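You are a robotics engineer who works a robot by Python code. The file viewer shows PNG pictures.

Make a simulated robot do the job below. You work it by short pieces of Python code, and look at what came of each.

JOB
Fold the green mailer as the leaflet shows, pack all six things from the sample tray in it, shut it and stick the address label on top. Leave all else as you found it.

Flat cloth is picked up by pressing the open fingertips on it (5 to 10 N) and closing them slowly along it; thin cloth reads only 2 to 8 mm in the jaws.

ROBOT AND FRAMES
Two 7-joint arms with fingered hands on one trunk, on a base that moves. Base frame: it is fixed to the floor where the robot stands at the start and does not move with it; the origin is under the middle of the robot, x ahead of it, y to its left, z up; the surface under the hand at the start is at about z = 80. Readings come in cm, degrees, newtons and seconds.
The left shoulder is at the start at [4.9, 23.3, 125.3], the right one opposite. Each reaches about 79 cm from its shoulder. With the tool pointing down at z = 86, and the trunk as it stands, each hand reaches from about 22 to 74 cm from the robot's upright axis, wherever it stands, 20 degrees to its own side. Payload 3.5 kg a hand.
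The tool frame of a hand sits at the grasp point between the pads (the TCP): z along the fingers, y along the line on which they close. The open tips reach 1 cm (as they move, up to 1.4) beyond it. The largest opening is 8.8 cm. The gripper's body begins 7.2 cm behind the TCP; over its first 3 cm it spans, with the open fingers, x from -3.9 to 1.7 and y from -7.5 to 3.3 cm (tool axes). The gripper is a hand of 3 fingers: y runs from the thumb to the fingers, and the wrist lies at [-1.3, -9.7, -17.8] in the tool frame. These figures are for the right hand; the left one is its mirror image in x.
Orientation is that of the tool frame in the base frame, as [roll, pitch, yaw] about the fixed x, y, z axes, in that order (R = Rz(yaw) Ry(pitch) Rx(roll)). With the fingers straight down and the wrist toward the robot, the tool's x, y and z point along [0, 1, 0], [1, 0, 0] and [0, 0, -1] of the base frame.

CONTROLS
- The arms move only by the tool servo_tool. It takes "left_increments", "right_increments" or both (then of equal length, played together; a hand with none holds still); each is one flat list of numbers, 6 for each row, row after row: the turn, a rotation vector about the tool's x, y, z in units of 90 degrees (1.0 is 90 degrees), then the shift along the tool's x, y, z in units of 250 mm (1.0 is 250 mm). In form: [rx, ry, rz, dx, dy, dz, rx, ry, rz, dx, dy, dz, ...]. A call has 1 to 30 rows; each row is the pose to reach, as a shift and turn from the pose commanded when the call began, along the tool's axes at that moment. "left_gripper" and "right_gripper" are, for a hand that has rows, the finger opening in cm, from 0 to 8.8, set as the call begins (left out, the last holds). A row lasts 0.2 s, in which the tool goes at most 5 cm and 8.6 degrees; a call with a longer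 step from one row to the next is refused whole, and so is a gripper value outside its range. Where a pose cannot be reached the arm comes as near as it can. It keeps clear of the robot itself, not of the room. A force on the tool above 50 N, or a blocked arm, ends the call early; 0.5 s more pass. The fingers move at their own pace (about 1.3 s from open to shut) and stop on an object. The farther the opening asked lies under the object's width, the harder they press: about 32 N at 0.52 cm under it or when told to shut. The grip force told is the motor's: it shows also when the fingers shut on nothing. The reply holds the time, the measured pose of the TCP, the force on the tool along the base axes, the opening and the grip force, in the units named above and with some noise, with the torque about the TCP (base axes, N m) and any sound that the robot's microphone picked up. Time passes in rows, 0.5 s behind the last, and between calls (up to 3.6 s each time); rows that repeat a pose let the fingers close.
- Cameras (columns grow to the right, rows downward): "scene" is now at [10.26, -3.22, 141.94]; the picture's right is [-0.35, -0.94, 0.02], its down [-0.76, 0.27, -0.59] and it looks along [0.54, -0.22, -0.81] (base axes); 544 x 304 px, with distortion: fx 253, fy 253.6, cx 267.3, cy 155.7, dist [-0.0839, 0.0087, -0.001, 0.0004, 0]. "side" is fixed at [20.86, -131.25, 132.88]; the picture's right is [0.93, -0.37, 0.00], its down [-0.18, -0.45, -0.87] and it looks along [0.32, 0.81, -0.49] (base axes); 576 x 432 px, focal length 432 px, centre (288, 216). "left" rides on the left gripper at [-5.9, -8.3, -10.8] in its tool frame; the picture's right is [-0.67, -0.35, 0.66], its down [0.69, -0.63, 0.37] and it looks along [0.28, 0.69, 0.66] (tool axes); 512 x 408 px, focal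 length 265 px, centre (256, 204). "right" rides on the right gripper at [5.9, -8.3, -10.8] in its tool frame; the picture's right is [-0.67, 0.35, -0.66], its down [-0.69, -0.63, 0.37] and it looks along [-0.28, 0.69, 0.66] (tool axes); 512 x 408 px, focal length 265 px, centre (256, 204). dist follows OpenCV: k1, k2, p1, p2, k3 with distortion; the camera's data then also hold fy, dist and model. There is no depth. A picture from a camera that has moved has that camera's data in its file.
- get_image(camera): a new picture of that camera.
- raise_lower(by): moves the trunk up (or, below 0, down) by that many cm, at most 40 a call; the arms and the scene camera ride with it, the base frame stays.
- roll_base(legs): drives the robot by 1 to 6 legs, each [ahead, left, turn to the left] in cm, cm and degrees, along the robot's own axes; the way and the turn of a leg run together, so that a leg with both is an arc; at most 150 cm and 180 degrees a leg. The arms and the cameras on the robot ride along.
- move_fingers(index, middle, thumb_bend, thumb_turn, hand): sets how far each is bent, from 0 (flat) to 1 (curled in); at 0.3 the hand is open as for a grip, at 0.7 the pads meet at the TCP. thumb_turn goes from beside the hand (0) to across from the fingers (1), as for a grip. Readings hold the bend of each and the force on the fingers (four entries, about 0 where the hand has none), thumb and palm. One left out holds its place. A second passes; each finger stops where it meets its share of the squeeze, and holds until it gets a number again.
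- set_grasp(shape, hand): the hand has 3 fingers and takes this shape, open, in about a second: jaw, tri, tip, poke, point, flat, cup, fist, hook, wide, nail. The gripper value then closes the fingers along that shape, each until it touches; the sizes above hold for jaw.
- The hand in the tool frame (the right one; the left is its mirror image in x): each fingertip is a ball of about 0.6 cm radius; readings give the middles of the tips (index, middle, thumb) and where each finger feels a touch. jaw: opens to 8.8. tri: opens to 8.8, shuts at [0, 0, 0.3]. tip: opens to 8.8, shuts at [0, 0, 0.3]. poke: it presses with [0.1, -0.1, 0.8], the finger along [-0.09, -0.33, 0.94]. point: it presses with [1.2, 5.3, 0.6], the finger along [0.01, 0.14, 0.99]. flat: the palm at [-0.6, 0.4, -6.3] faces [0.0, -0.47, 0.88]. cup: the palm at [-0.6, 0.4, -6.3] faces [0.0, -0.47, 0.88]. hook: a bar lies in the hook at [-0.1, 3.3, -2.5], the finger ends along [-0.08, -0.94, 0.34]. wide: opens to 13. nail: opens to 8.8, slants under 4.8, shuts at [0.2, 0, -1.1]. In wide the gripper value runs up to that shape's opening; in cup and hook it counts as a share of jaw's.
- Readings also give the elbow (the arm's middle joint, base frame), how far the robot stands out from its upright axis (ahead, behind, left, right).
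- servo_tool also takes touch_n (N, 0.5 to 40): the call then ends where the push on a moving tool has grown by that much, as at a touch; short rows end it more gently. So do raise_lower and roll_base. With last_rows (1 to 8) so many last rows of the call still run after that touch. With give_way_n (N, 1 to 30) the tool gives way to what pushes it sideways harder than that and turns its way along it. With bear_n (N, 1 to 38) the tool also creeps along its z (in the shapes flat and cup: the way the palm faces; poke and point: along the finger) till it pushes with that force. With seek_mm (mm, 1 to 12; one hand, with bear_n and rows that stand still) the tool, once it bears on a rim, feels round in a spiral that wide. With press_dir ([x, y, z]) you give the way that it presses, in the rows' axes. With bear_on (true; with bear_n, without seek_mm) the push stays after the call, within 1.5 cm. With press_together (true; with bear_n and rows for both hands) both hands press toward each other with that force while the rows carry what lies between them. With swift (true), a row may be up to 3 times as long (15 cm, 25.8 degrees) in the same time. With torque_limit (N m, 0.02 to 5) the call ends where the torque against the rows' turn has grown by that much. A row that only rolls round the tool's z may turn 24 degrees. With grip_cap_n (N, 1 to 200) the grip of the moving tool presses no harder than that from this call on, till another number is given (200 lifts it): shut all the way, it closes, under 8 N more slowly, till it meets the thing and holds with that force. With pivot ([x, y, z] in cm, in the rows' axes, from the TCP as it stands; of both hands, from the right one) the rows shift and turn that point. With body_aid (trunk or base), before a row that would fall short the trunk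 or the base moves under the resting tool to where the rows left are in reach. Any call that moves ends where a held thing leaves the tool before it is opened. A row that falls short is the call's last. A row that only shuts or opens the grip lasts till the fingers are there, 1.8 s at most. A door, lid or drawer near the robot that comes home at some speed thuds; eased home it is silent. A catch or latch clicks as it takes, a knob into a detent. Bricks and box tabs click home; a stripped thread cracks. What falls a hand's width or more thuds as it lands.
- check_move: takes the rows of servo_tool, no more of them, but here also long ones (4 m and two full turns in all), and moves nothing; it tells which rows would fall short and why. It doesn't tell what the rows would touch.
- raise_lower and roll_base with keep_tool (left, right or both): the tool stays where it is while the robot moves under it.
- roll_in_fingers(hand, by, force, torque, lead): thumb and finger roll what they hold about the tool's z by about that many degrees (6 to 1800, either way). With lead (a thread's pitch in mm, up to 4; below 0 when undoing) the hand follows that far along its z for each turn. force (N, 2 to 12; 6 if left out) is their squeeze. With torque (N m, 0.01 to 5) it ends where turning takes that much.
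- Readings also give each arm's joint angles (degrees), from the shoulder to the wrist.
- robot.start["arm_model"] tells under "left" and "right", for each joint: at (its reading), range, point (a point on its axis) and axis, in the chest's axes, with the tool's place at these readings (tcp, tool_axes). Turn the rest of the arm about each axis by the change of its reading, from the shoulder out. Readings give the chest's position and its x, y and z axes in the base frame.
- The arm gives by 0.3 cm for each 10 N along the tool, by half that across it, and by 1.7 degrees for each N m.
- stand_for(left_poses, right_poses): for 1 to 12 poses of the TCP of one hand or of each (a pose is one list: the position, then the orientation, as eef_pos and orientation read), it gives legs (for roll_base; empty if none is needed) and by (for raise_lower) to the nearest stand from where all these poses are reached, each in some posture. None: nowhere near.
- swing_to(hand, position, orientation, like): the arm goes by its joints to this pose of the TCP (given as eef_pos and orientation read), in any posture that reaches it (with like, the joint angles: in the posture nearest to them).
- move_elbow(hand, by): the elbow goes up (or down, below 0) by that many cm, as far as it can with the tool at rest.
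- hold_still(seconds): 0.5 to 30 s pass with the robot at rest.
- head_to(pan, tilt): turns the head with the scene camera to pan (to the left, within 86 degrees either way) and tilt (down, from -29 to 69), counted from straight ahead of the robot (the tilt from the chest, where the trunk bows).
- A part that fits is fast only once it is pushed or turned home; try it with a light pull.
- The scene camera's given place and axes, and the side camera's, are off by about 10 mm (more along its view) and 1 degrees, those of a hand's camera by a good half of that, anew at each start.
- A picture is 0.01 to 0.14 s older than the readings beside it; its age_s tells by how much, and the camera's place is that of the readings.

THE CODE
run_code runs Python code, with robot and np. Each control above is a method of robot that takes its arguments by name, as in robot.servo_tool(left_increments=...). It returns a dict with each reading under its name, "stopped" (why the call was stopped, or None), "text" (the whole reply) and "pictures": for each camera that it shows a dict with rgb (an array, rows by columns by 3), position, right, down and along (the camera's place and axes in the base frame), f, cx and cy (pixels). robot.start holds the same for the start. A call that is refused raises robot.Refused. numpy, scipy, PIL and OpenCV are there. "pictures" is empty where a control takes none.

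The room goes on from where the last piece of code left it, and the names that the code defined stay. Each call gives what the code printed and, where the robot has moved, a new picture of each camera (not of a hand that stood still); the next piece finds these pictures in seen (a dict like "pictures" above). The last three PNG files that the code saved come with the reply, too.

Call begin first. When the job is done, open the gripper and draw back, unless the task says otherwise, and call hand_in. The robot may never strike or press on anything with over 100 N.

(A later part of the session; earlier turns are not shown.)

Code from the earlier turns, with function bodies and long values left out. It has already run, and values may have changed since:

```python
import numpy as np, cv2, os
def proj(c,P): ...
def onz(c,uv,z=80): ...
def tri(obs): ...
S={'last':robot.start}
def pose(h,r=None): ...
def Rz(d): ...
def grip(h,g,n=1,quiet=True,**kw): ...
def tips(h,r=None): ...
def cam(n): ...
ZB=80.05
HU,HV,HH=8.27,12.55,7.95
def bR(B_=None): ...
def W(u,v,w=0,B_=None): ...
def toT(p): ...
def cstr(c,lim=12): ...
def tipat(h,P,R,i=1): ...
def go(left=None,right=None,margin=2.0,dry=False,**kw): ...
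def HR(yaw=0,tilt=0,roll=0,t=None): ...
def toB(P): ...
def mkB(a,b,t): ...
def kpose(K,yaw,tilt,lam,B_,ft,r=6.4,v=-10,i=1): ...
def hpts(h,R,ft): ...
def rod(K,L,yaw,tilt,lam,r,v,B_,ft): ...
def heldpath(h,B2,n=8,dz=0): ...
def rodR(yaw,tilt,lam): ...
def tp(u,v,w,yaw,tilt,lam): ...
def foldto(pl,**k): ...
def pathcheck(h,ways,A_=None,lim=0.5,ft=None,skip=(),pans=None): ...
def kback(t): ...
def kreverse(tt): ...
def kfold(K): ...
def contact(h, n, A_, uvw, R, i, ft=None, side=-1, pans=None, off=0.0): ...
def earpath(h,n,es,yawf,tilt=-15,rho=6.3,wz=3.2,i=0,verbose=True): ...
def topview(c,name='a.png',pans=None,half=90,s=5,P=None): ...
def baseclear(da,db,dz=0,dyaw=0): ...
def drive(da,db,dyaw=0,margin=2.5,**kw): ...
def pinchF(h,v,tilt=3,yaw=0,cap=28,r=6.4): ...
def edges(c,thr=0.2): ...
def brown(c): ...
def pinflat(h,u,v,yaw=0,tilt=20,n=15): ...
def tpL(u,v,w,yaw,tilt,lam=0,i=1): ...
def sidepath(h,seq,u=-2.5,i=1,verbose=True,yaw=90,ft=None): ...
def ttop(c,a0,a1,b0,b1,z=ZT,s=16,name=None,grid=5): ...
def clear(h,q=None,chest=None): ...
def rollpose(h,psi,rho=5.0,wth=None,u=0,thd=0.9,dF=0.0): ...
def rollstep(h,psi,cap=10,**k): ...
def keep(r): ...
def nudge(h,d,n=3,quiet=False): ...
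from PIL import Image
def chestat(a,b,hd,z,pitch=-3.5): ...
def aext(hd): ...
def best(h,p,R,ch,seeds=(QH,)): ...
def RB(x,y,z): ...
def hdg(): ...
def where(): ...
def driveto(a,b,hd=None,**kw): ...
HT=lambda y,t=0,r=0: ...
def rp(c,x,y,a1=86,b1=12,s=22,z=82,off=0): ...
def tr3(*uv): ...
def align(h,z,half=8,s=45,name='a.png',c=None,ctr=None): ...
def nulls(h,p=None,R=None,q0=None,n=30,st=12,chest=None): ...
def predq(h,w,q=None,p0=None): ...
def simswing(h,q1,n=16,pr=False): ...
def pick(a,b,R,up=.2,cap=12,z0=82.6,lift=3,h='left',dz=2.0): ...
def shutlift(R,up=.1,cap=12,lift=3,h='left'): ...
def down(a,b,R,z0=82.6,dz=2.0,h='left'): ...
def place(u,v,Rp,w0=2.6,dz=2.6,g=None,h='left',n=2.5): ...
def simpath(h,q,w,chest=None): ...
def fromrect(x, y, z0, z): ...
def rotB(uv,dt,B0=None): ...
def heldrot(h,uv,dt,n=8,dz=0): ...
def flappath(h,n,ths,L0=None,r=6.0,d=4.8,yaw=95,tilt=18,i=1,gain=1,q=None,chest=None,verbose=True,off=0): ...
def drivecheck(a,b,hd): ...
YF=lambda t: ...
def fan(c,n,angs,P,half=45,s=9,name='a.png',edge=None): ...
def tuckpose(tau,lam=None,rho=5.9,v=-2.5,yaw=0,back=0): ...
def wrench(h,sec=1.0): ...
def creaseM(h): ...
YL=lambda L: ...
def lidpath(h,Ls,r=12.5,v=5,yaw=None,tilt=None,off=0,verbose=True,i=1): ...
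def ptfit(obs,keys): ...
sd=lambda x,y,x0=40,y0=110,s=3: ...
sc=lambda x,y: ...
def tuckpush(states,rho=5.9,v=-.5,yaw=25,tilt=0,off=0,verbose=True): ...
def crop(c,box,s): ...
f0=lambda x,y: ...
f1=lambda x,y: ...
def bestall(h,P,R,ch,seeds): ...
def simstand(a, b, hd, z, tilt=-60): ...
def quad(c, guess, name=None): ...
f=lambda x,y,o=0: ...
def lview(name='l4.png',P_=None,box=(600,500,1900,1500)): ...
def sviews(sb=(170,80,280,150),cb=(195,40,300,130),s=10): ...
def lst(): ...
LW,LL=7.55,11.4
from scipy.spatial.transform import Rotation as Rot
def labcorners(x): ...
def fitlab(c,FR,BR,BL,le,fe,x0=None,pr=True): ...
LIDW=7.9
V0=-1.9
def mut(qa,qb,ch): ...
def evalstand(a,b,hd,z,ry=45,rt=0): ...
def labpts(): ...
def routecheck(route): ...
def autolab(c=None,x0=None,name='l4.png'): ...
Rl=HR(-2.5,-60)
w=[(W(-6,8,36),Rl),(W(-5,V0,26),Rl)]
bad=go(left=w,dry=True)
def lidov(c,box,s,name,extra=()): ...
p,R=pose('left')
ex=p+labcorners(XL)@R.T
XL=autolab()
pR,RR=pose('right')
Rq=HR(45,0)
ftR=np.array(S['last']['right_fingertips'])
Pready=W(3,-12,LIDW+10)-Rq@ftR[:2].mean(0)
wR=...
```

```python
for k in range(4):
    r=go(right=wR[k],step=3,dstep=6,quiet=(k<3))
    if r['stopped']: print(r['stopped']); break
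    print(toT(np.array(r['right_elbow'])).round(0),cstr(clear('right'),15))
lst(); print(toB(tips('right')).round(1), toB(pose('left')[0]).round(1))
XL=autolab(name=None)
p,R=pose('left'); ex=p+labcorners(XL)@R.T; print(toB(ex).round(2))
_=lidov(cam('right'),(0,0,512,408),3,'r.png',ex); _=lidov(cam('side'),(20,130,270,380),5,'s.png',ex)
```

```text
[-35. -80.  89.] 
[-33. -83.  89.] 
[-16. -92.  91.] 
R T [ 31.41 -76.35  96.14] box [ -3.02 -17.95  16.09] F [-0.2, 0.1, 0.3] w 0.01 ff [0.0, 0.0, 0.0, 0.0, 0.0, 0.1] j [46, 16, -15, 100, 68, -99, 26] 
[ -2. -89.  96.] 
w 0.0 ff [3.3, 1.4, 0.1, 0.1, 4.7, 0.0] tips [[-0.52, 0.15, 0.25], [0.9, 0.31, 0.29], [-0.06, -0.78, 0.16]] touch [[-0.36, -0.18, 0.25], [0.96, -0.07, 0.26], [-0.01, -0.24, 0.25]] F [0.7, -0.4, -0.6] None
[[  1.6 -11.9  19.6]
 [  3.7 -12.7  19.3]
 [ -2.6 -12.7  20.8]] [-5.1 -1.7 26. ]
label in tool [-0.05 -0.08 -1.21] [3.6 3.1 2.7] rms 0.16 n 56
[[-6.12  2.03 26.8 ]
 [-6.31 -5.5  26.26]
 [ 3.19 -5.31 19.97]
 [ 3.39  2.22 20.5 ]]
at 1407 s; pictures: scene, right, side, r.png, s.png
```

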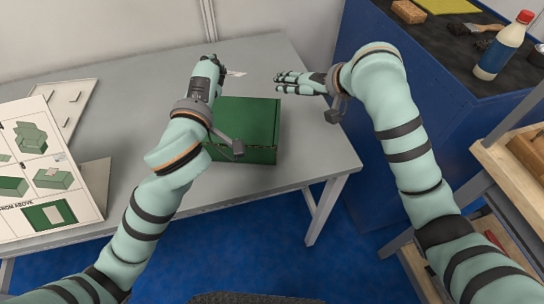

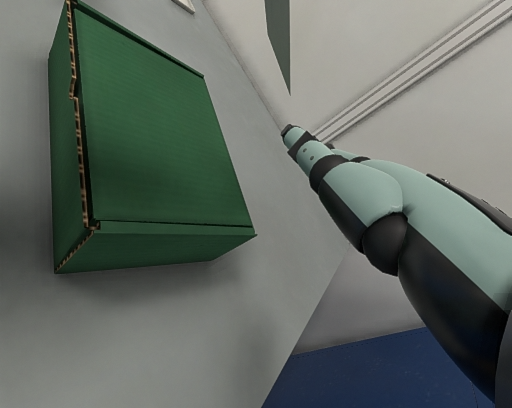

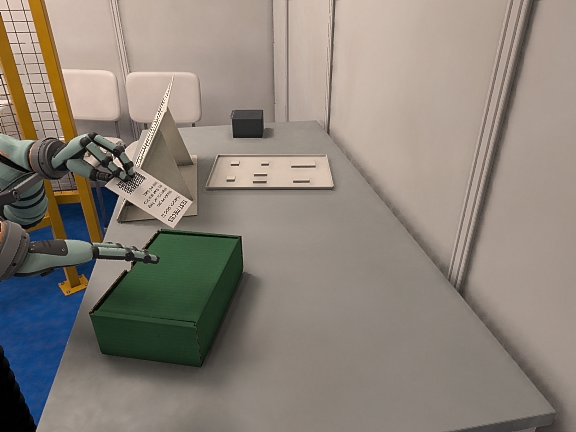

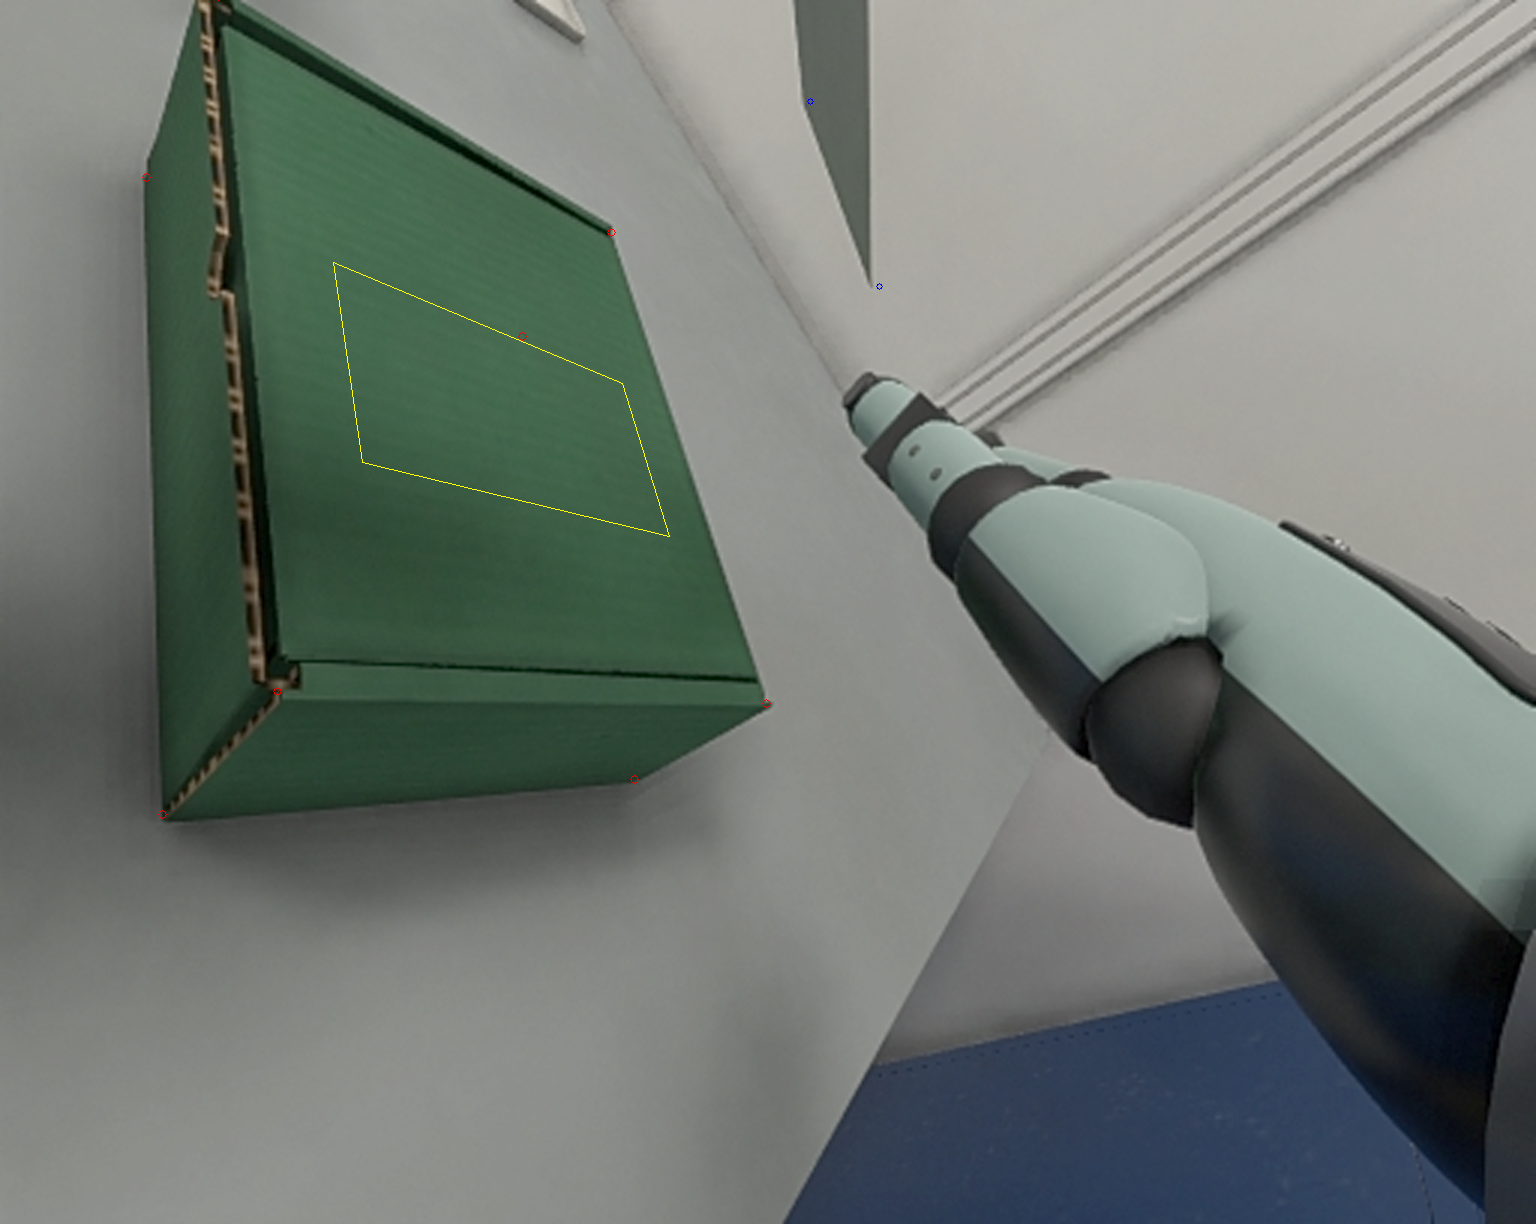

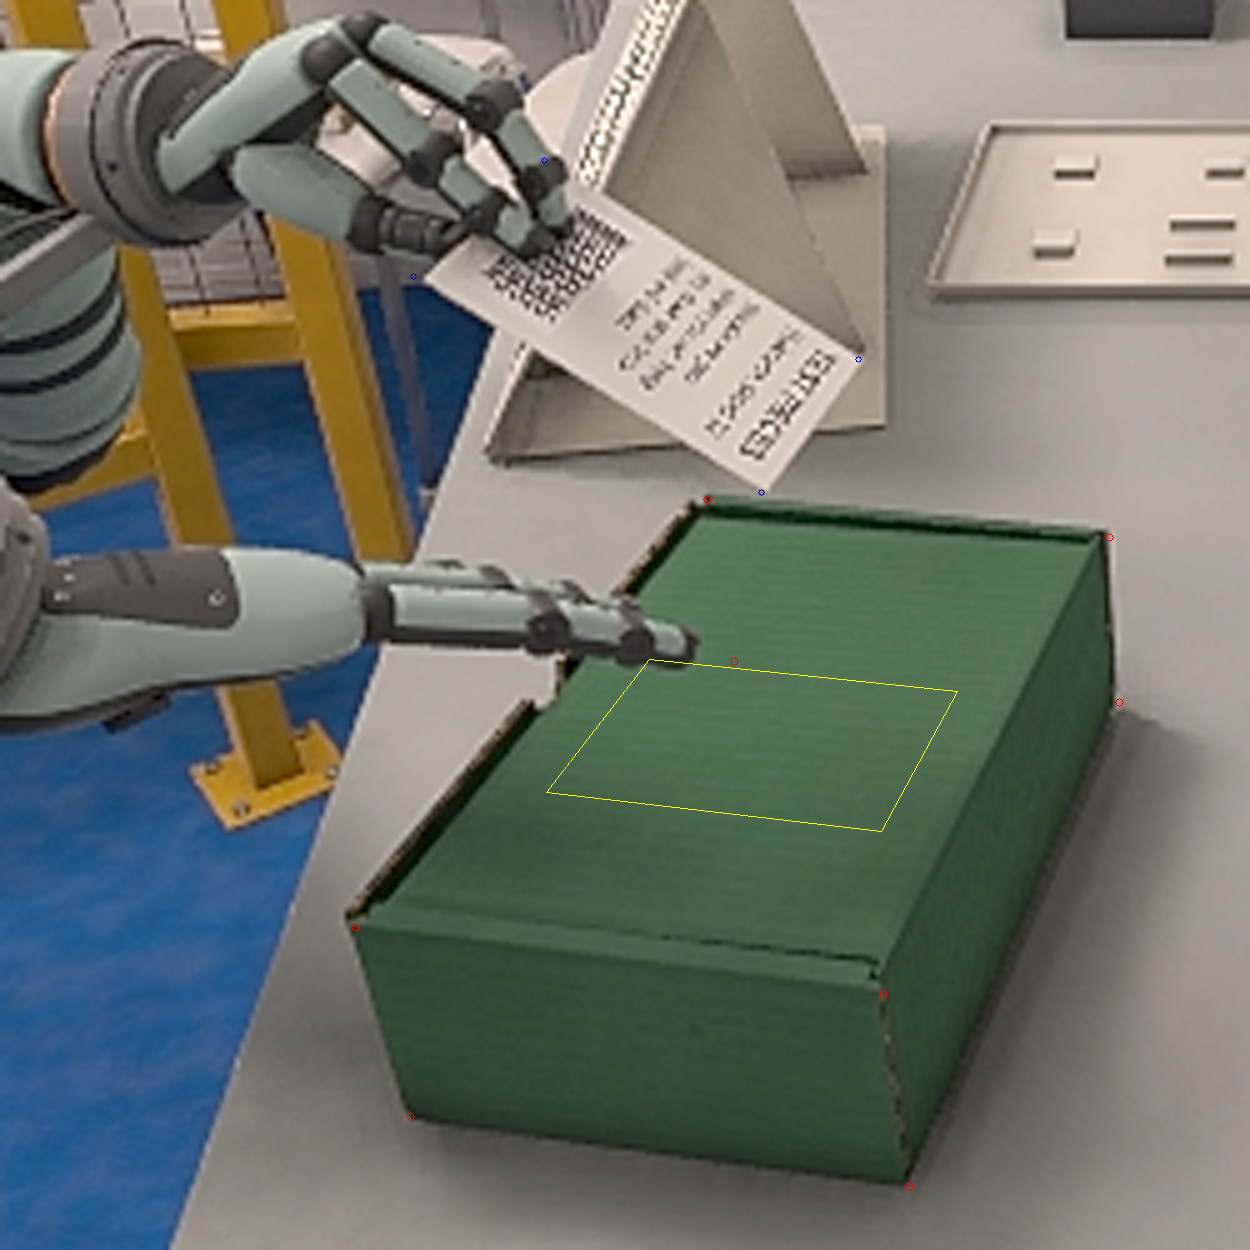

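```python
cr=cam('right'); cs_=cam('side')
fr=lambda x,y:np.array([x,y])/3-1/3; fs=lambda x,y:(np.array([x,y])+.5)/5-.5+[20,130]
for nm,a,b in (('lidFL',fr(227,28),fs(697,518)),('lidBL',fr(606,234),fs(1096,541)),('lidBR',fr(756,679),fs(878,961)),('wallFR',fr(257,682),fs(346,914)),('wallFL',fr(200,3),fs(693,503))):
    P,e=tri([(cr,a),(cs_,b)]); print(nm,toB(P).round(2),np.round(e,2))
def handfor(far,slope,x):
    Rlab=HR(0,-(90-slope)); Rh=Rlab@Rot.from_rotvec(x[3:]).as_matrix().T
    return far-Rh@labcorners(x)[2:].mean(0),Rh
Pl,Rl=handfor(W(5.7,V0,9.0),37,XL); print(toB(Pl))
print(go(left=(Pl,Rl),dry=True), pathcheck('left',[(Pl,Rl)],lim=3))
r=go(left=(Pl,Rl),step=0.8,dstep=2,hold=2); lst()
XL=autolab()
p,R=pose('left'); ex=p+labcorners(XL)@R.T; print(toB(ex).round(2))
cr=cam('right'); cs_=cam('side')
_=lidov(cr,(0,0,340,300),4,'r.png',ex); _=lidov(cs_,(20,180,270,380),5,'s.png',ex)
```

```text
lidFL [-8.07 11.15  7.87] [0.02 0.02]
lidBL [ 7.85 12.14  7.89] [0.01 0.01]
lidBR [  7.81 -11.66   8.19] [0.06 0.06]
wallFR [ -8.67 -12.37   8.11] [0.08 0.08]
wallFL [-8.73 12.19  7.72] [0.15 0.15]
[-2.35 -1.91 15.26]
DRY left ikerr 0.0 [ 16   9 -23 111 -35 -44  67] table:10.6(fore2) mutual 9.5
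[] {}
L T [ 37.53 -61.64  95.24] box [-2.29 -2.05 15.19] F [-0.25, -0.07, -0.03] w 0.0 ff [3.2, 1.5, 0.0, 0.0, 4.7, 0.0] j [17, 13, -26, 112, -34, -48, 72] 
w 0.0 ff [3.2, 1.5, 0.0, 0.0, 4.7, 0.0] tips [[-0.52, 0.15, 0.25], [0.9, 0.31, 0.29], [-0.02, -0.58, 0.28]] touch [[-0.36, -0.17, 0.34], [0.88, 0.01, 0.34], [0.06, -0.21, 0.37]] F [-0.25, -0.07, -0.03] None
label in tool [ 0.08 -0.12 -1.11] [4.2 3.2 1.5] rms 0.21 n 56
[[-3.34  1.86 15.62]
 [-3.23 -5.69 15.77]
 [ 5.79 -5.7   8.79]
 [ 5.67  1.85  8.64]]
at 1410 s; pictures: scene, left, side, l4.png, r.png, s.png
```

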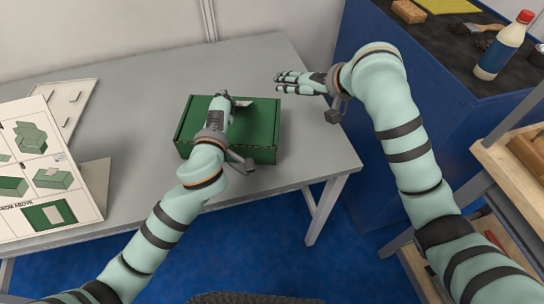

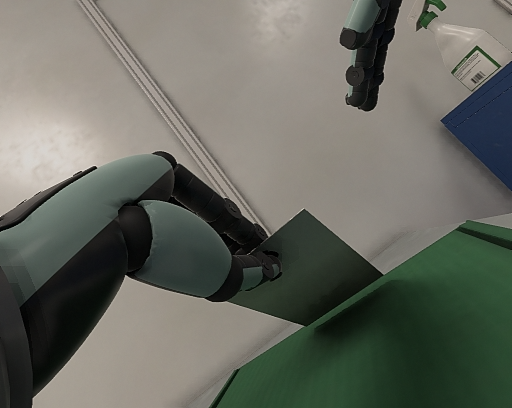

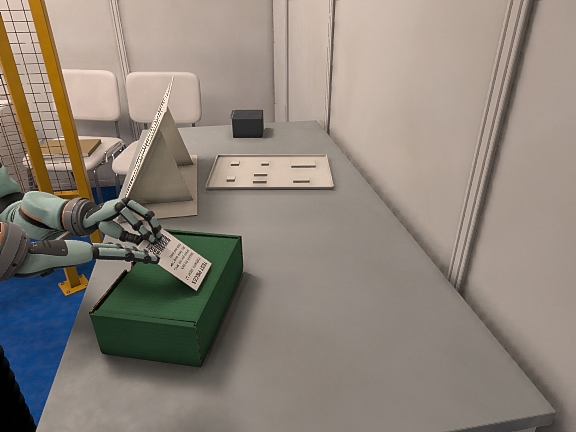

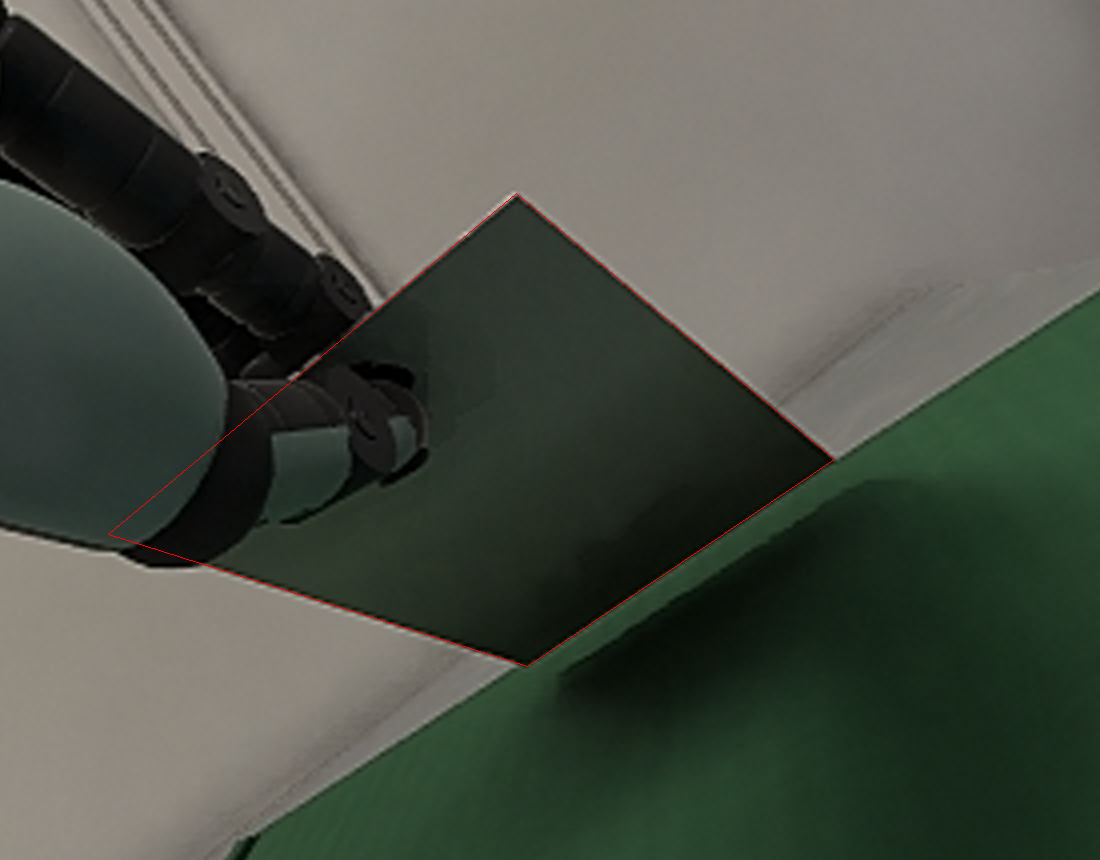

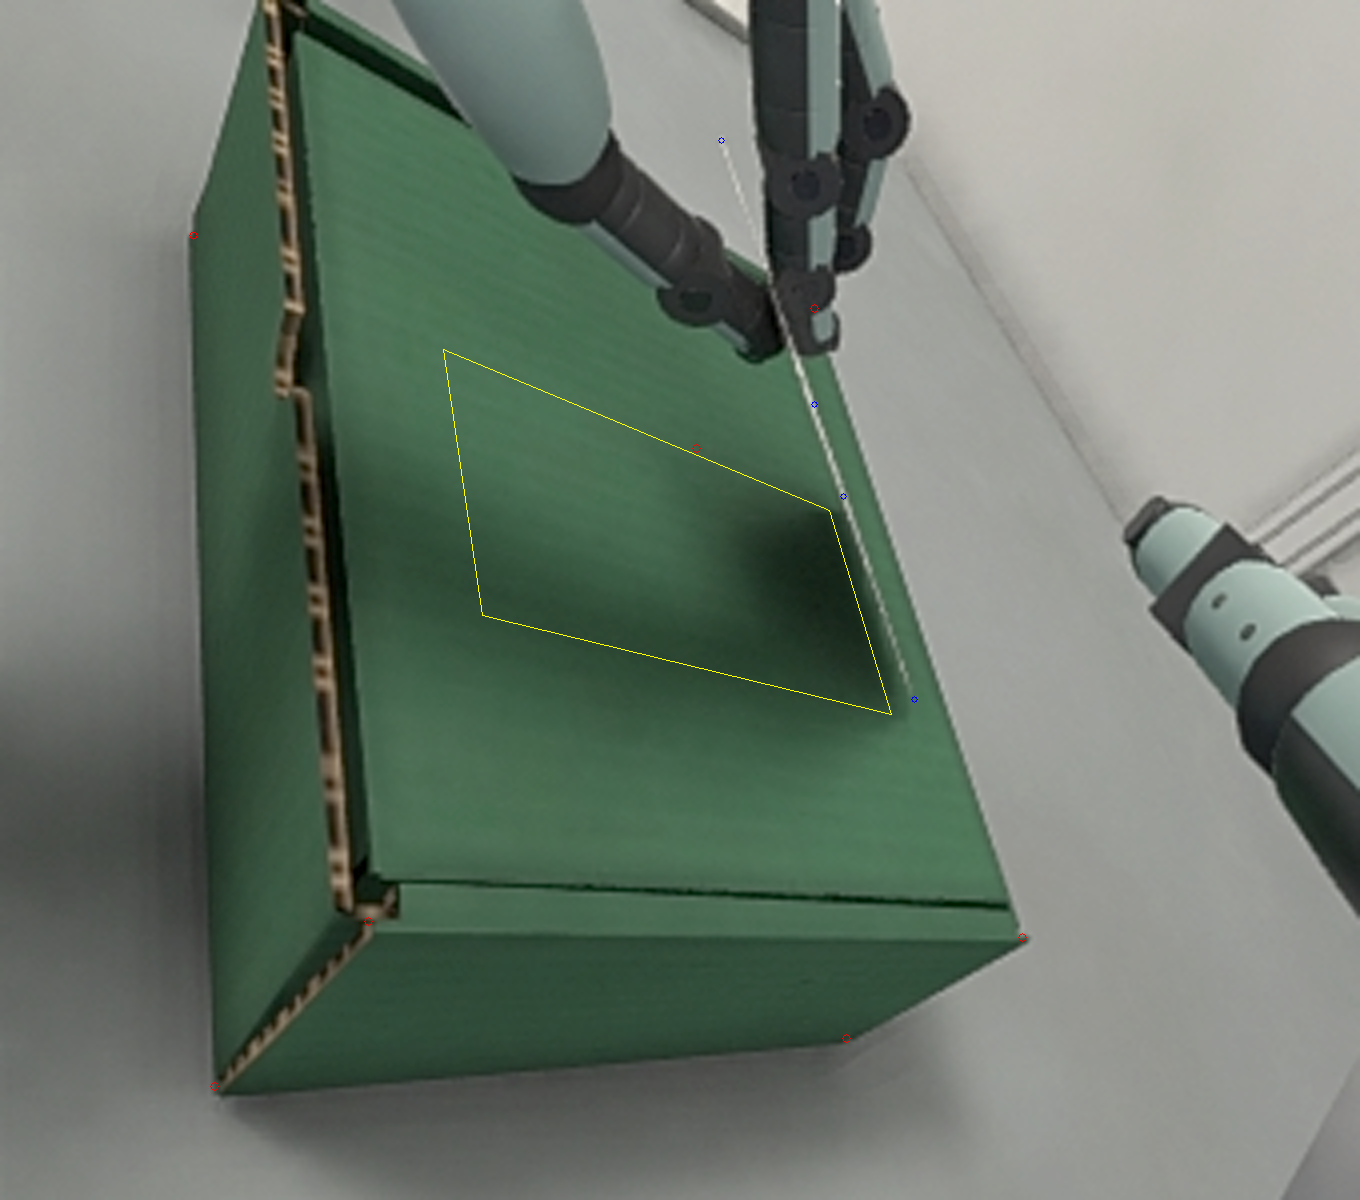

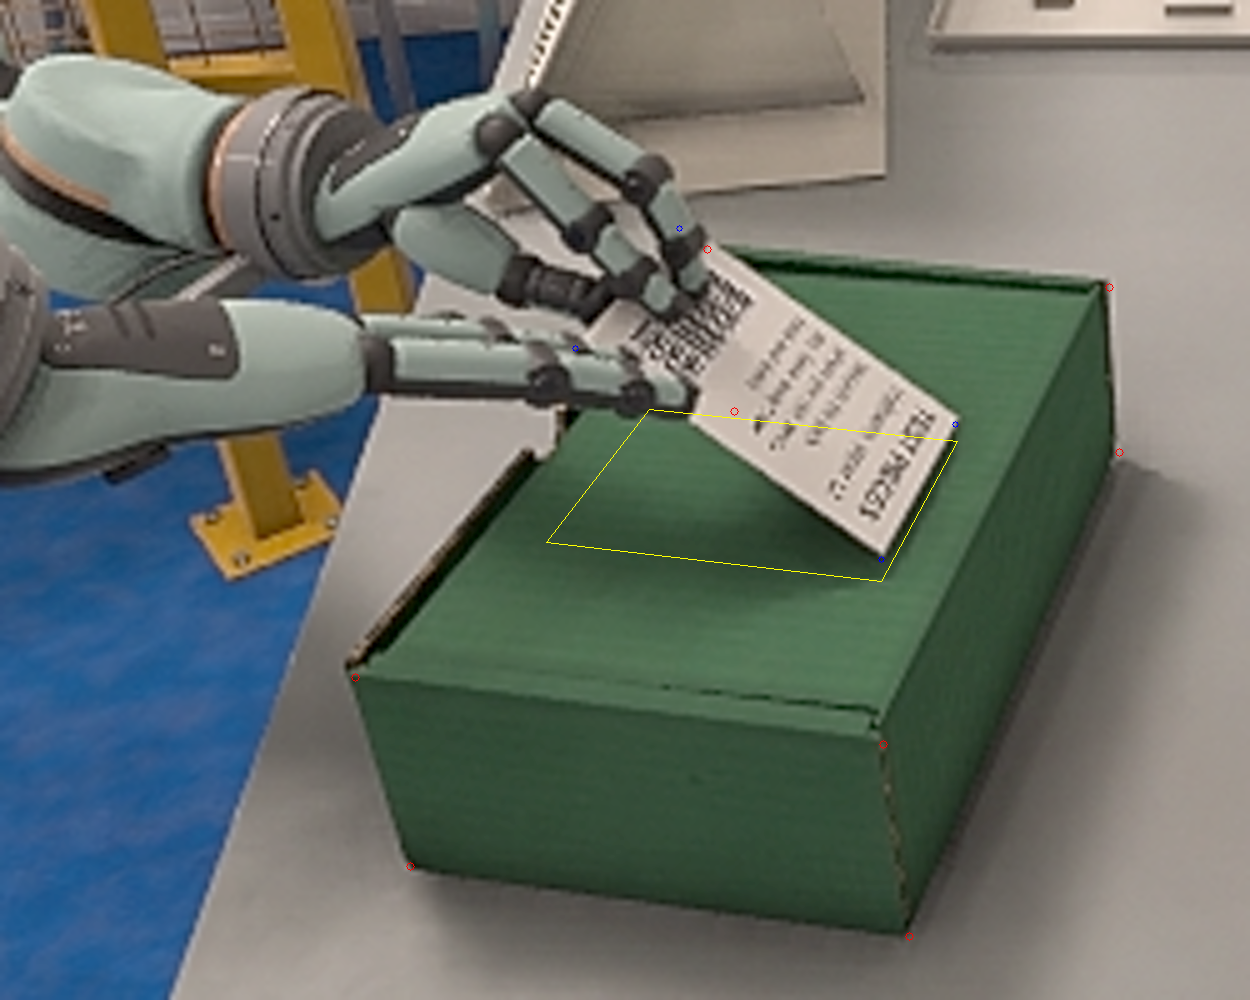

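```python
LIDW=8.0
p,R=pose('left'); pin=np.array([0.05,-0.17,0.28]); far=labcorners(XL)[2:].mean(0); Lp=np.linalg.norm(far-pin); print(Lp, toB(p+R@pin), toB(p+R@far))
Rl=Rz(-0.6)@R
dv=toB(p+R@pin)[1]-toB(p+R@far)[1]
def arcpose(s,uf=5.55,vf=V0): 
    s=np.radians(s); return (W(uf-Lp*np.cos(s),vf,LIDW+Lp*np.sin(s))-Rl@pin,Rl)
w=[arcpose(s) for s in (38,34,30,26,22,18,15,12)]
print(go(left=w,dry=True), pathcheck('left',w,lim=2))
grip('left',0.0,n=1,grip_cap_n=4)
r=go(left=w,step=0.35,dstep=2,hold=2); lst()
cr=cam('right'); cs_=cam('side'); cl_=lview(P_=[],box=(700,640,1800,1500))
_=lidov(cr,(0,0,340,300),4,'r.png'); _=lidov(cs_,(20,180,270,380),5,'s.png')
```

```text
10.012036809541234 [-2.15 -2.02 14.89] [ 5.73 -1.92  8.71]
DRY left ikerr 0.0 [ 11  11 -27 108 -49 -41  81] table:7.5(wrist) mutual 12.1
[] {'L/th2': (0.6, '8/8'), 'L/idx2': (1.3, '8/8'), 'L/mid2': (1.3, '8/8'), 'L/th1': (1.0, '8/8'), 'T/th1': (1.5, '8/8'), 'L/th0': (1.9, '8/8'), 'T/th2': (1.8, '8/8'), 'T/th0': (1.9, '8/8')}
L T [ 35.51 -60.91  90.52] box [-4.44 -2.04 10.47] F [-0.24, -0.3, 0.42] w 0.0 ff [3.1, 2.9, 0.0, 0.1, 5.5, 0.0] j [11, 12, -27, 109, -48, -41, 80] table:7.8(wrist)
w 0.0 ff [3.1, 2.9, 0.0, 0.1, 5.5, 0.0] tips [[-0.52, 0.15, 0.25], [0.99, 0.34, 0.24], [-0.04, -0.81, 0.12]] touch [[-0.36, -0.14, 0.48], [1.13, 0.01, 0.76], [-0.08, -0.4, -0.1]] F [-0.24, -0.3, 0.42] None
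at 1415 s; pictures: scene, left, side, l4.png, r.png, s.png
```

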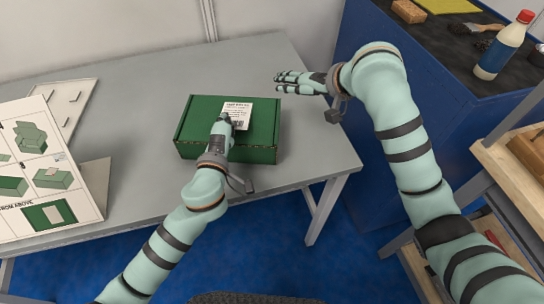

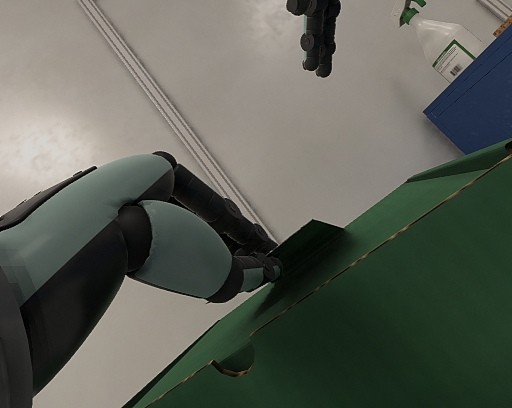

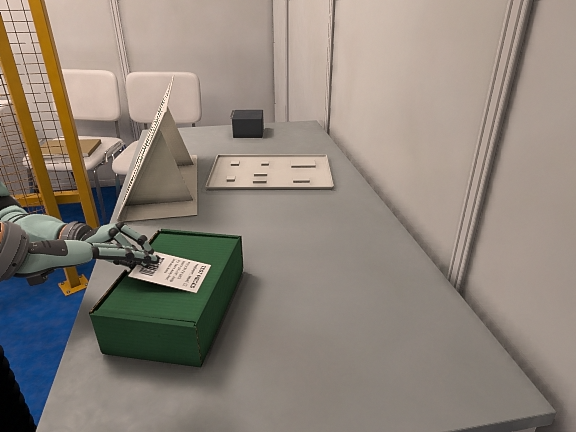

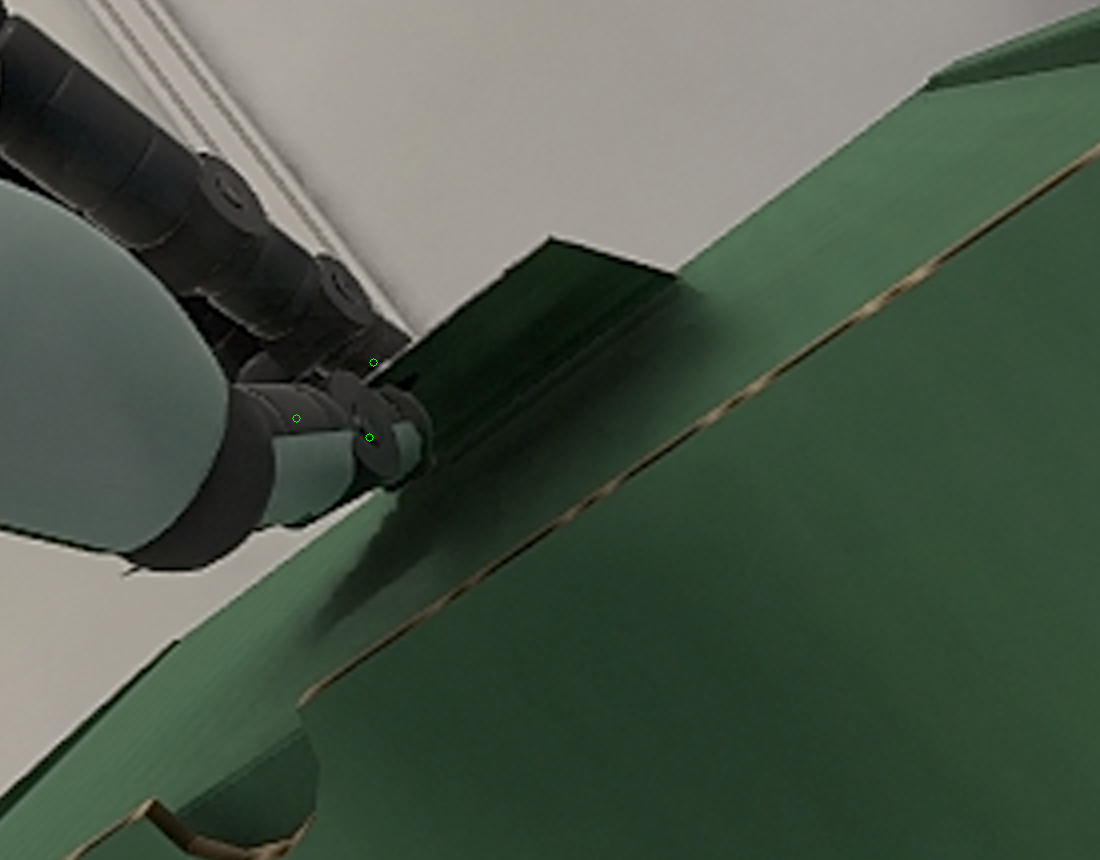

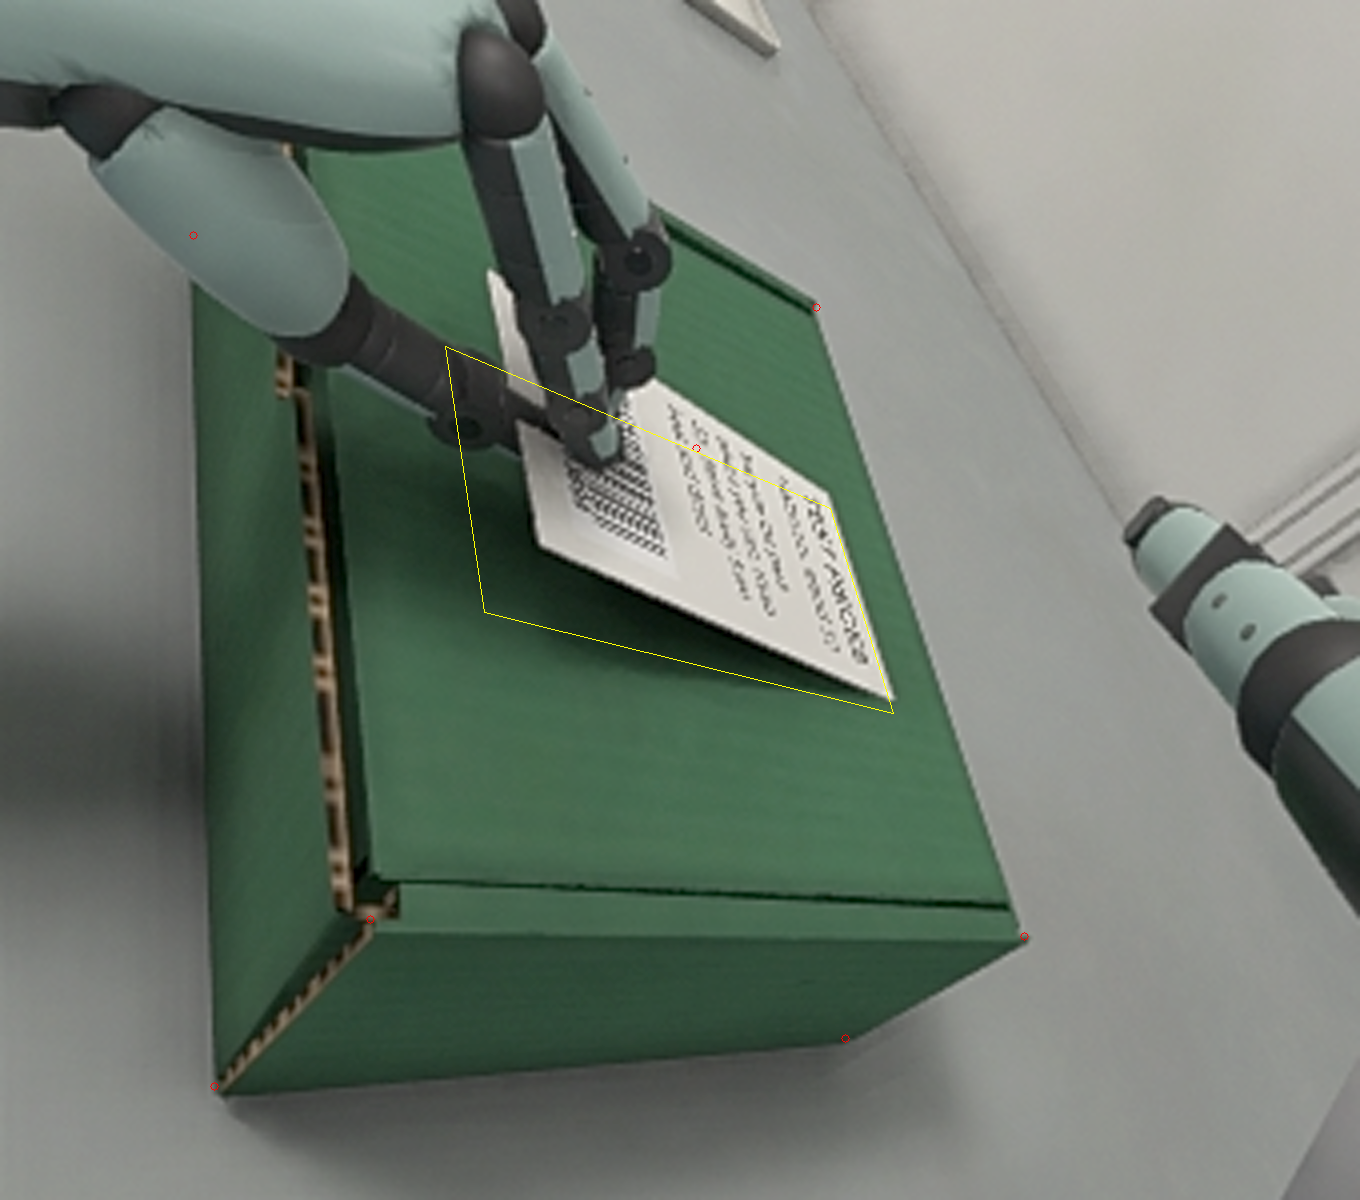

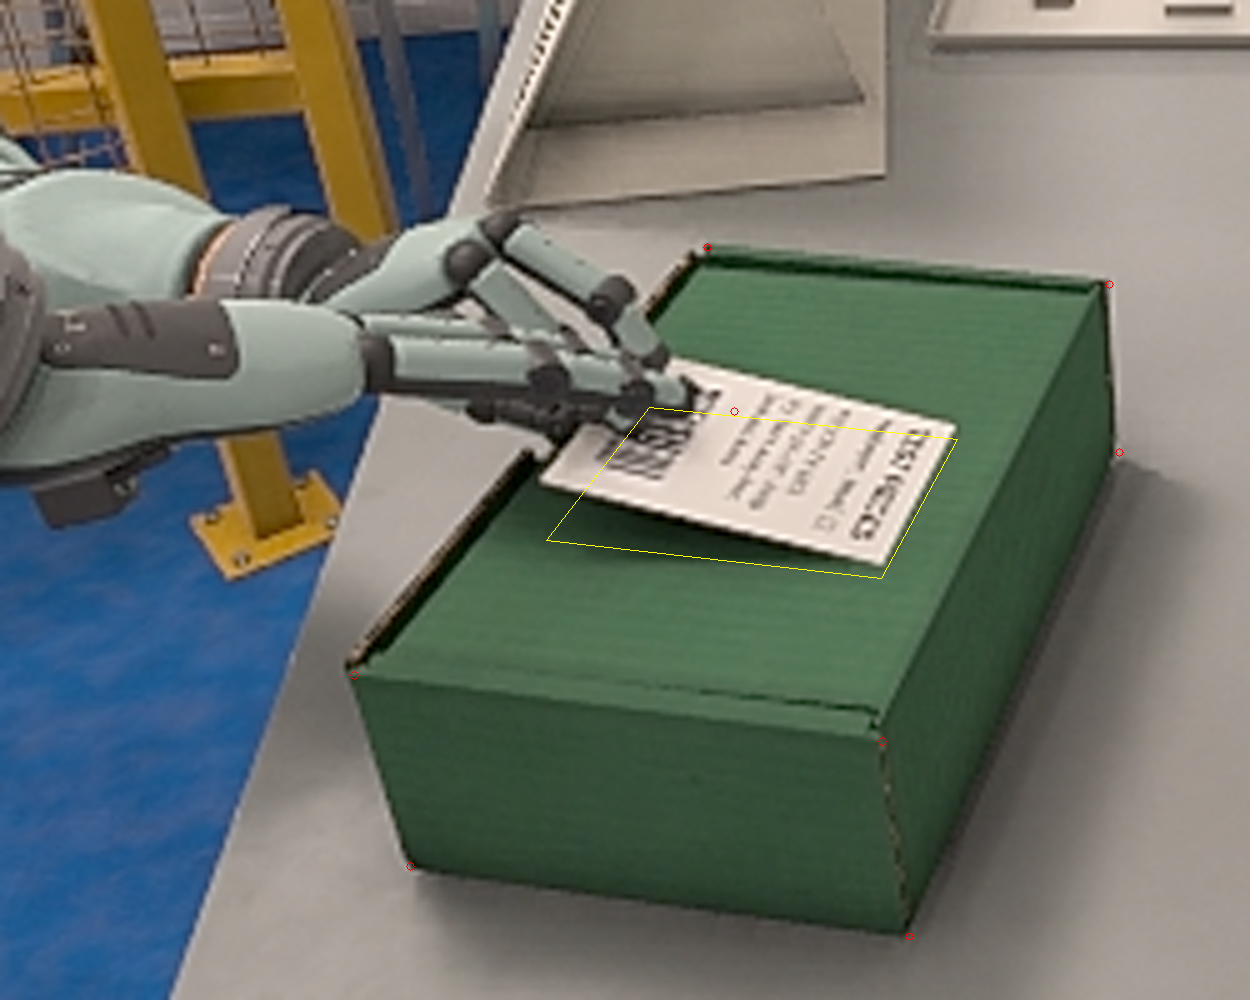

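```python
fr=lambda x,y:(np.array([x,y])+.5)/4-.5; fs=lambda x,y:(np.array([x,y])+.5)/5-.5+[20,180]; fl=lambda x,y:(np.array([x+700,y+640])+.5)/4-.5
for nm,o in (('FL',[(cr,fr(490,269)),(cl_,fl(123,575))]),('FR',[(cr,fr(538,546)),(cs_,fs(539,483)),(cl_,fl(550,237))]),('BR',[(cr,fr(894,699)),(cs_,fs(882,564)),(cl_,fl(680,276))]),('BL',[(cr,fr(829,493)),(cs_,fs(956,426))])):
    P,e=tri(o); print(nm,toB(P).round(2),np.round(e,2))
for nm,uv in (('BR',fr(894,699)),('BL',fr(829,493)),('lidFL',fr(293,33)),('lidFR',fr(381,877)),('lidBR',fr(1008,904)),('lidBL',fr(809,311)),('wallBR',fr(1028,941)),('wallBL',fr(817,306))):
    print(nm,[toB(onz(cr,uv,ZB+w_)).round(2) for w_ in (8.0,8.2)])
print(toB(tips('left')).round(2))
```

```text
FL [-5.71  1.7  10.35] [0.12 0.12]
FR [-5.58 -5.72 10.3 ] [0.11 0.11 0.1 ]
BR [ 5.63 -5.51  8.32] [0.11 0.12 0.17]
BL [5.56 2.24 8.26] [0.01 0.01]
BR [array([ 5.92, -5.16,  8.  ]), array([ 5.67, -5.34,  8.2 ])]
BL [array([5.86, 2.57, 8.  ]), array([5.62, 2.3 , 8.2 ])]
lidFL [array([-8.3 , 10.79,  8.  ]), array([-8.37, 10.43,  8.2 ])]
lidFR [array([ -8.05, -11.79,   8.  ]), array([ -8.13, -11.89,   8.2 ])]
lidBR [array([  8.04, -11.58,   8.  ]), array([  7.77, -11.68,   8.2 ])]
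lidBL [array([ 7.82, 12.02,  8.  ]), array([ 7.56, 11.64,  8.2 ])]
wallBR [array([  8.39, -12.7 ,   8.  ]), array([  8.12, -12.79,   8.2 ])]
wallBL [array([ 8.38, 12.66,  8.  ]), array([ 8.11, 12.27,  8.2 ])]
[[-4.16 -2.57 10.5 ]
 [-4.03 -1.05 10.55]
 [-4.79 -2.13  9.73]]
at 1415 s; pictures: none, as the robot has not moved
```

```python
p,R=pose('left'); Rl=Rz(-1.5)@Rl
pinW=p+R@pin; tgt=pinW+bR()@np.array([-0.17,0.05,-0.65])
r=go(left=(tgt-Rl@pin,Rl),step=0.15,dstep=0.5,touch_n=2.0,hold=1); lst()
Rq=HR(45,3)
wq=[tipat('right',W(4.4,-6,LIDW+6),Rq,1),tipat('right',W(4.4,V0,LIDW+2.2),Rq,1)]
bad=go(right=wq,dry=True); print(bad,pathcheck('right',wq,lim=2))
if not bad: r=go(right=wq,step=1.2,dstep=3,hold=1)
print(toB(tips('right')).round(2),toB(tips('left')).round(2)); lst()
cr=cam('right'); cs_=cam('side'); cl_=lview(P_=[],box=(700,640,1800,1500))
_=lidov(cr,(0,0,340,300),4,'r.png'); _=lidov(cs_,(20,180,270,380),5,'s.png')
```

```text
L T [ 35.55 -60.68  89.88] box [-4.47 -1.82  9.83] F [-0.2, -0.3, 1.3] w 0.0 ff [3.0, 4.4, 0.1, 0.1, 6.4, 0.0] j [10, 13, -27, 108, -50, -38, 82] table:7.0(wrist)
w 0.0 ff [3.0, 4.4, 0.1, 0.1, 6.4, 0.0] tips [[-0.52, 0.15, 0.25], [0.99, 0.34, 0.24], [0.02, -0.78, 0.32]] touch [[-0.34, -0.1, 0.47], [1.19, 0.15, 0.96], [-0.1, -0.71, -0.43]] F [-0.2, -0.3, 1.3] None
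DRY right ikerr 0.0 [ 56   3 -27  74  58 -94  28]  mutual 5.3
[] {'L/idx2': (1.9, '9/9'), 'L/mid2': (1.4, '9/9')}
R T [ 35.35 -66.54  89.15] box [-2.67 -7.39  9.1 ] F [0.1, 0.0, -0.3] w 0.01 ff [0.0, 0.0, 0.1, 0.1, 0.0, 0.1] j [62, 11, -39, 75, 65, -88, 34] 
[[ 2.39 -0.85 10.76]
 [ 4.35 -1.67 10.19]
 [-1.55 -1.39 12.79]] [[-4.19 -2.33  9.87]
 [-4.02 -0.81  9.92]
 [-4.61 -1.83  9.01]]
w 0.0 ff [2.9, 4.1, 0.0, 0.1, 6.1, 0.0] tips [[-0.52, 0.15, 0.25], [0.99, 0.34, 0.24], [0.02, -0.78, 0.32]] touch [[-0.37, -0.06, 0.5], [1.2, 0.29, 0.94], [0.0, -0.7, -0.5]] F [-0.4, 0.3, 1.6] None
at 1420 s; pictures: scene, right, left, side, l4.png, r.png, s.png
```

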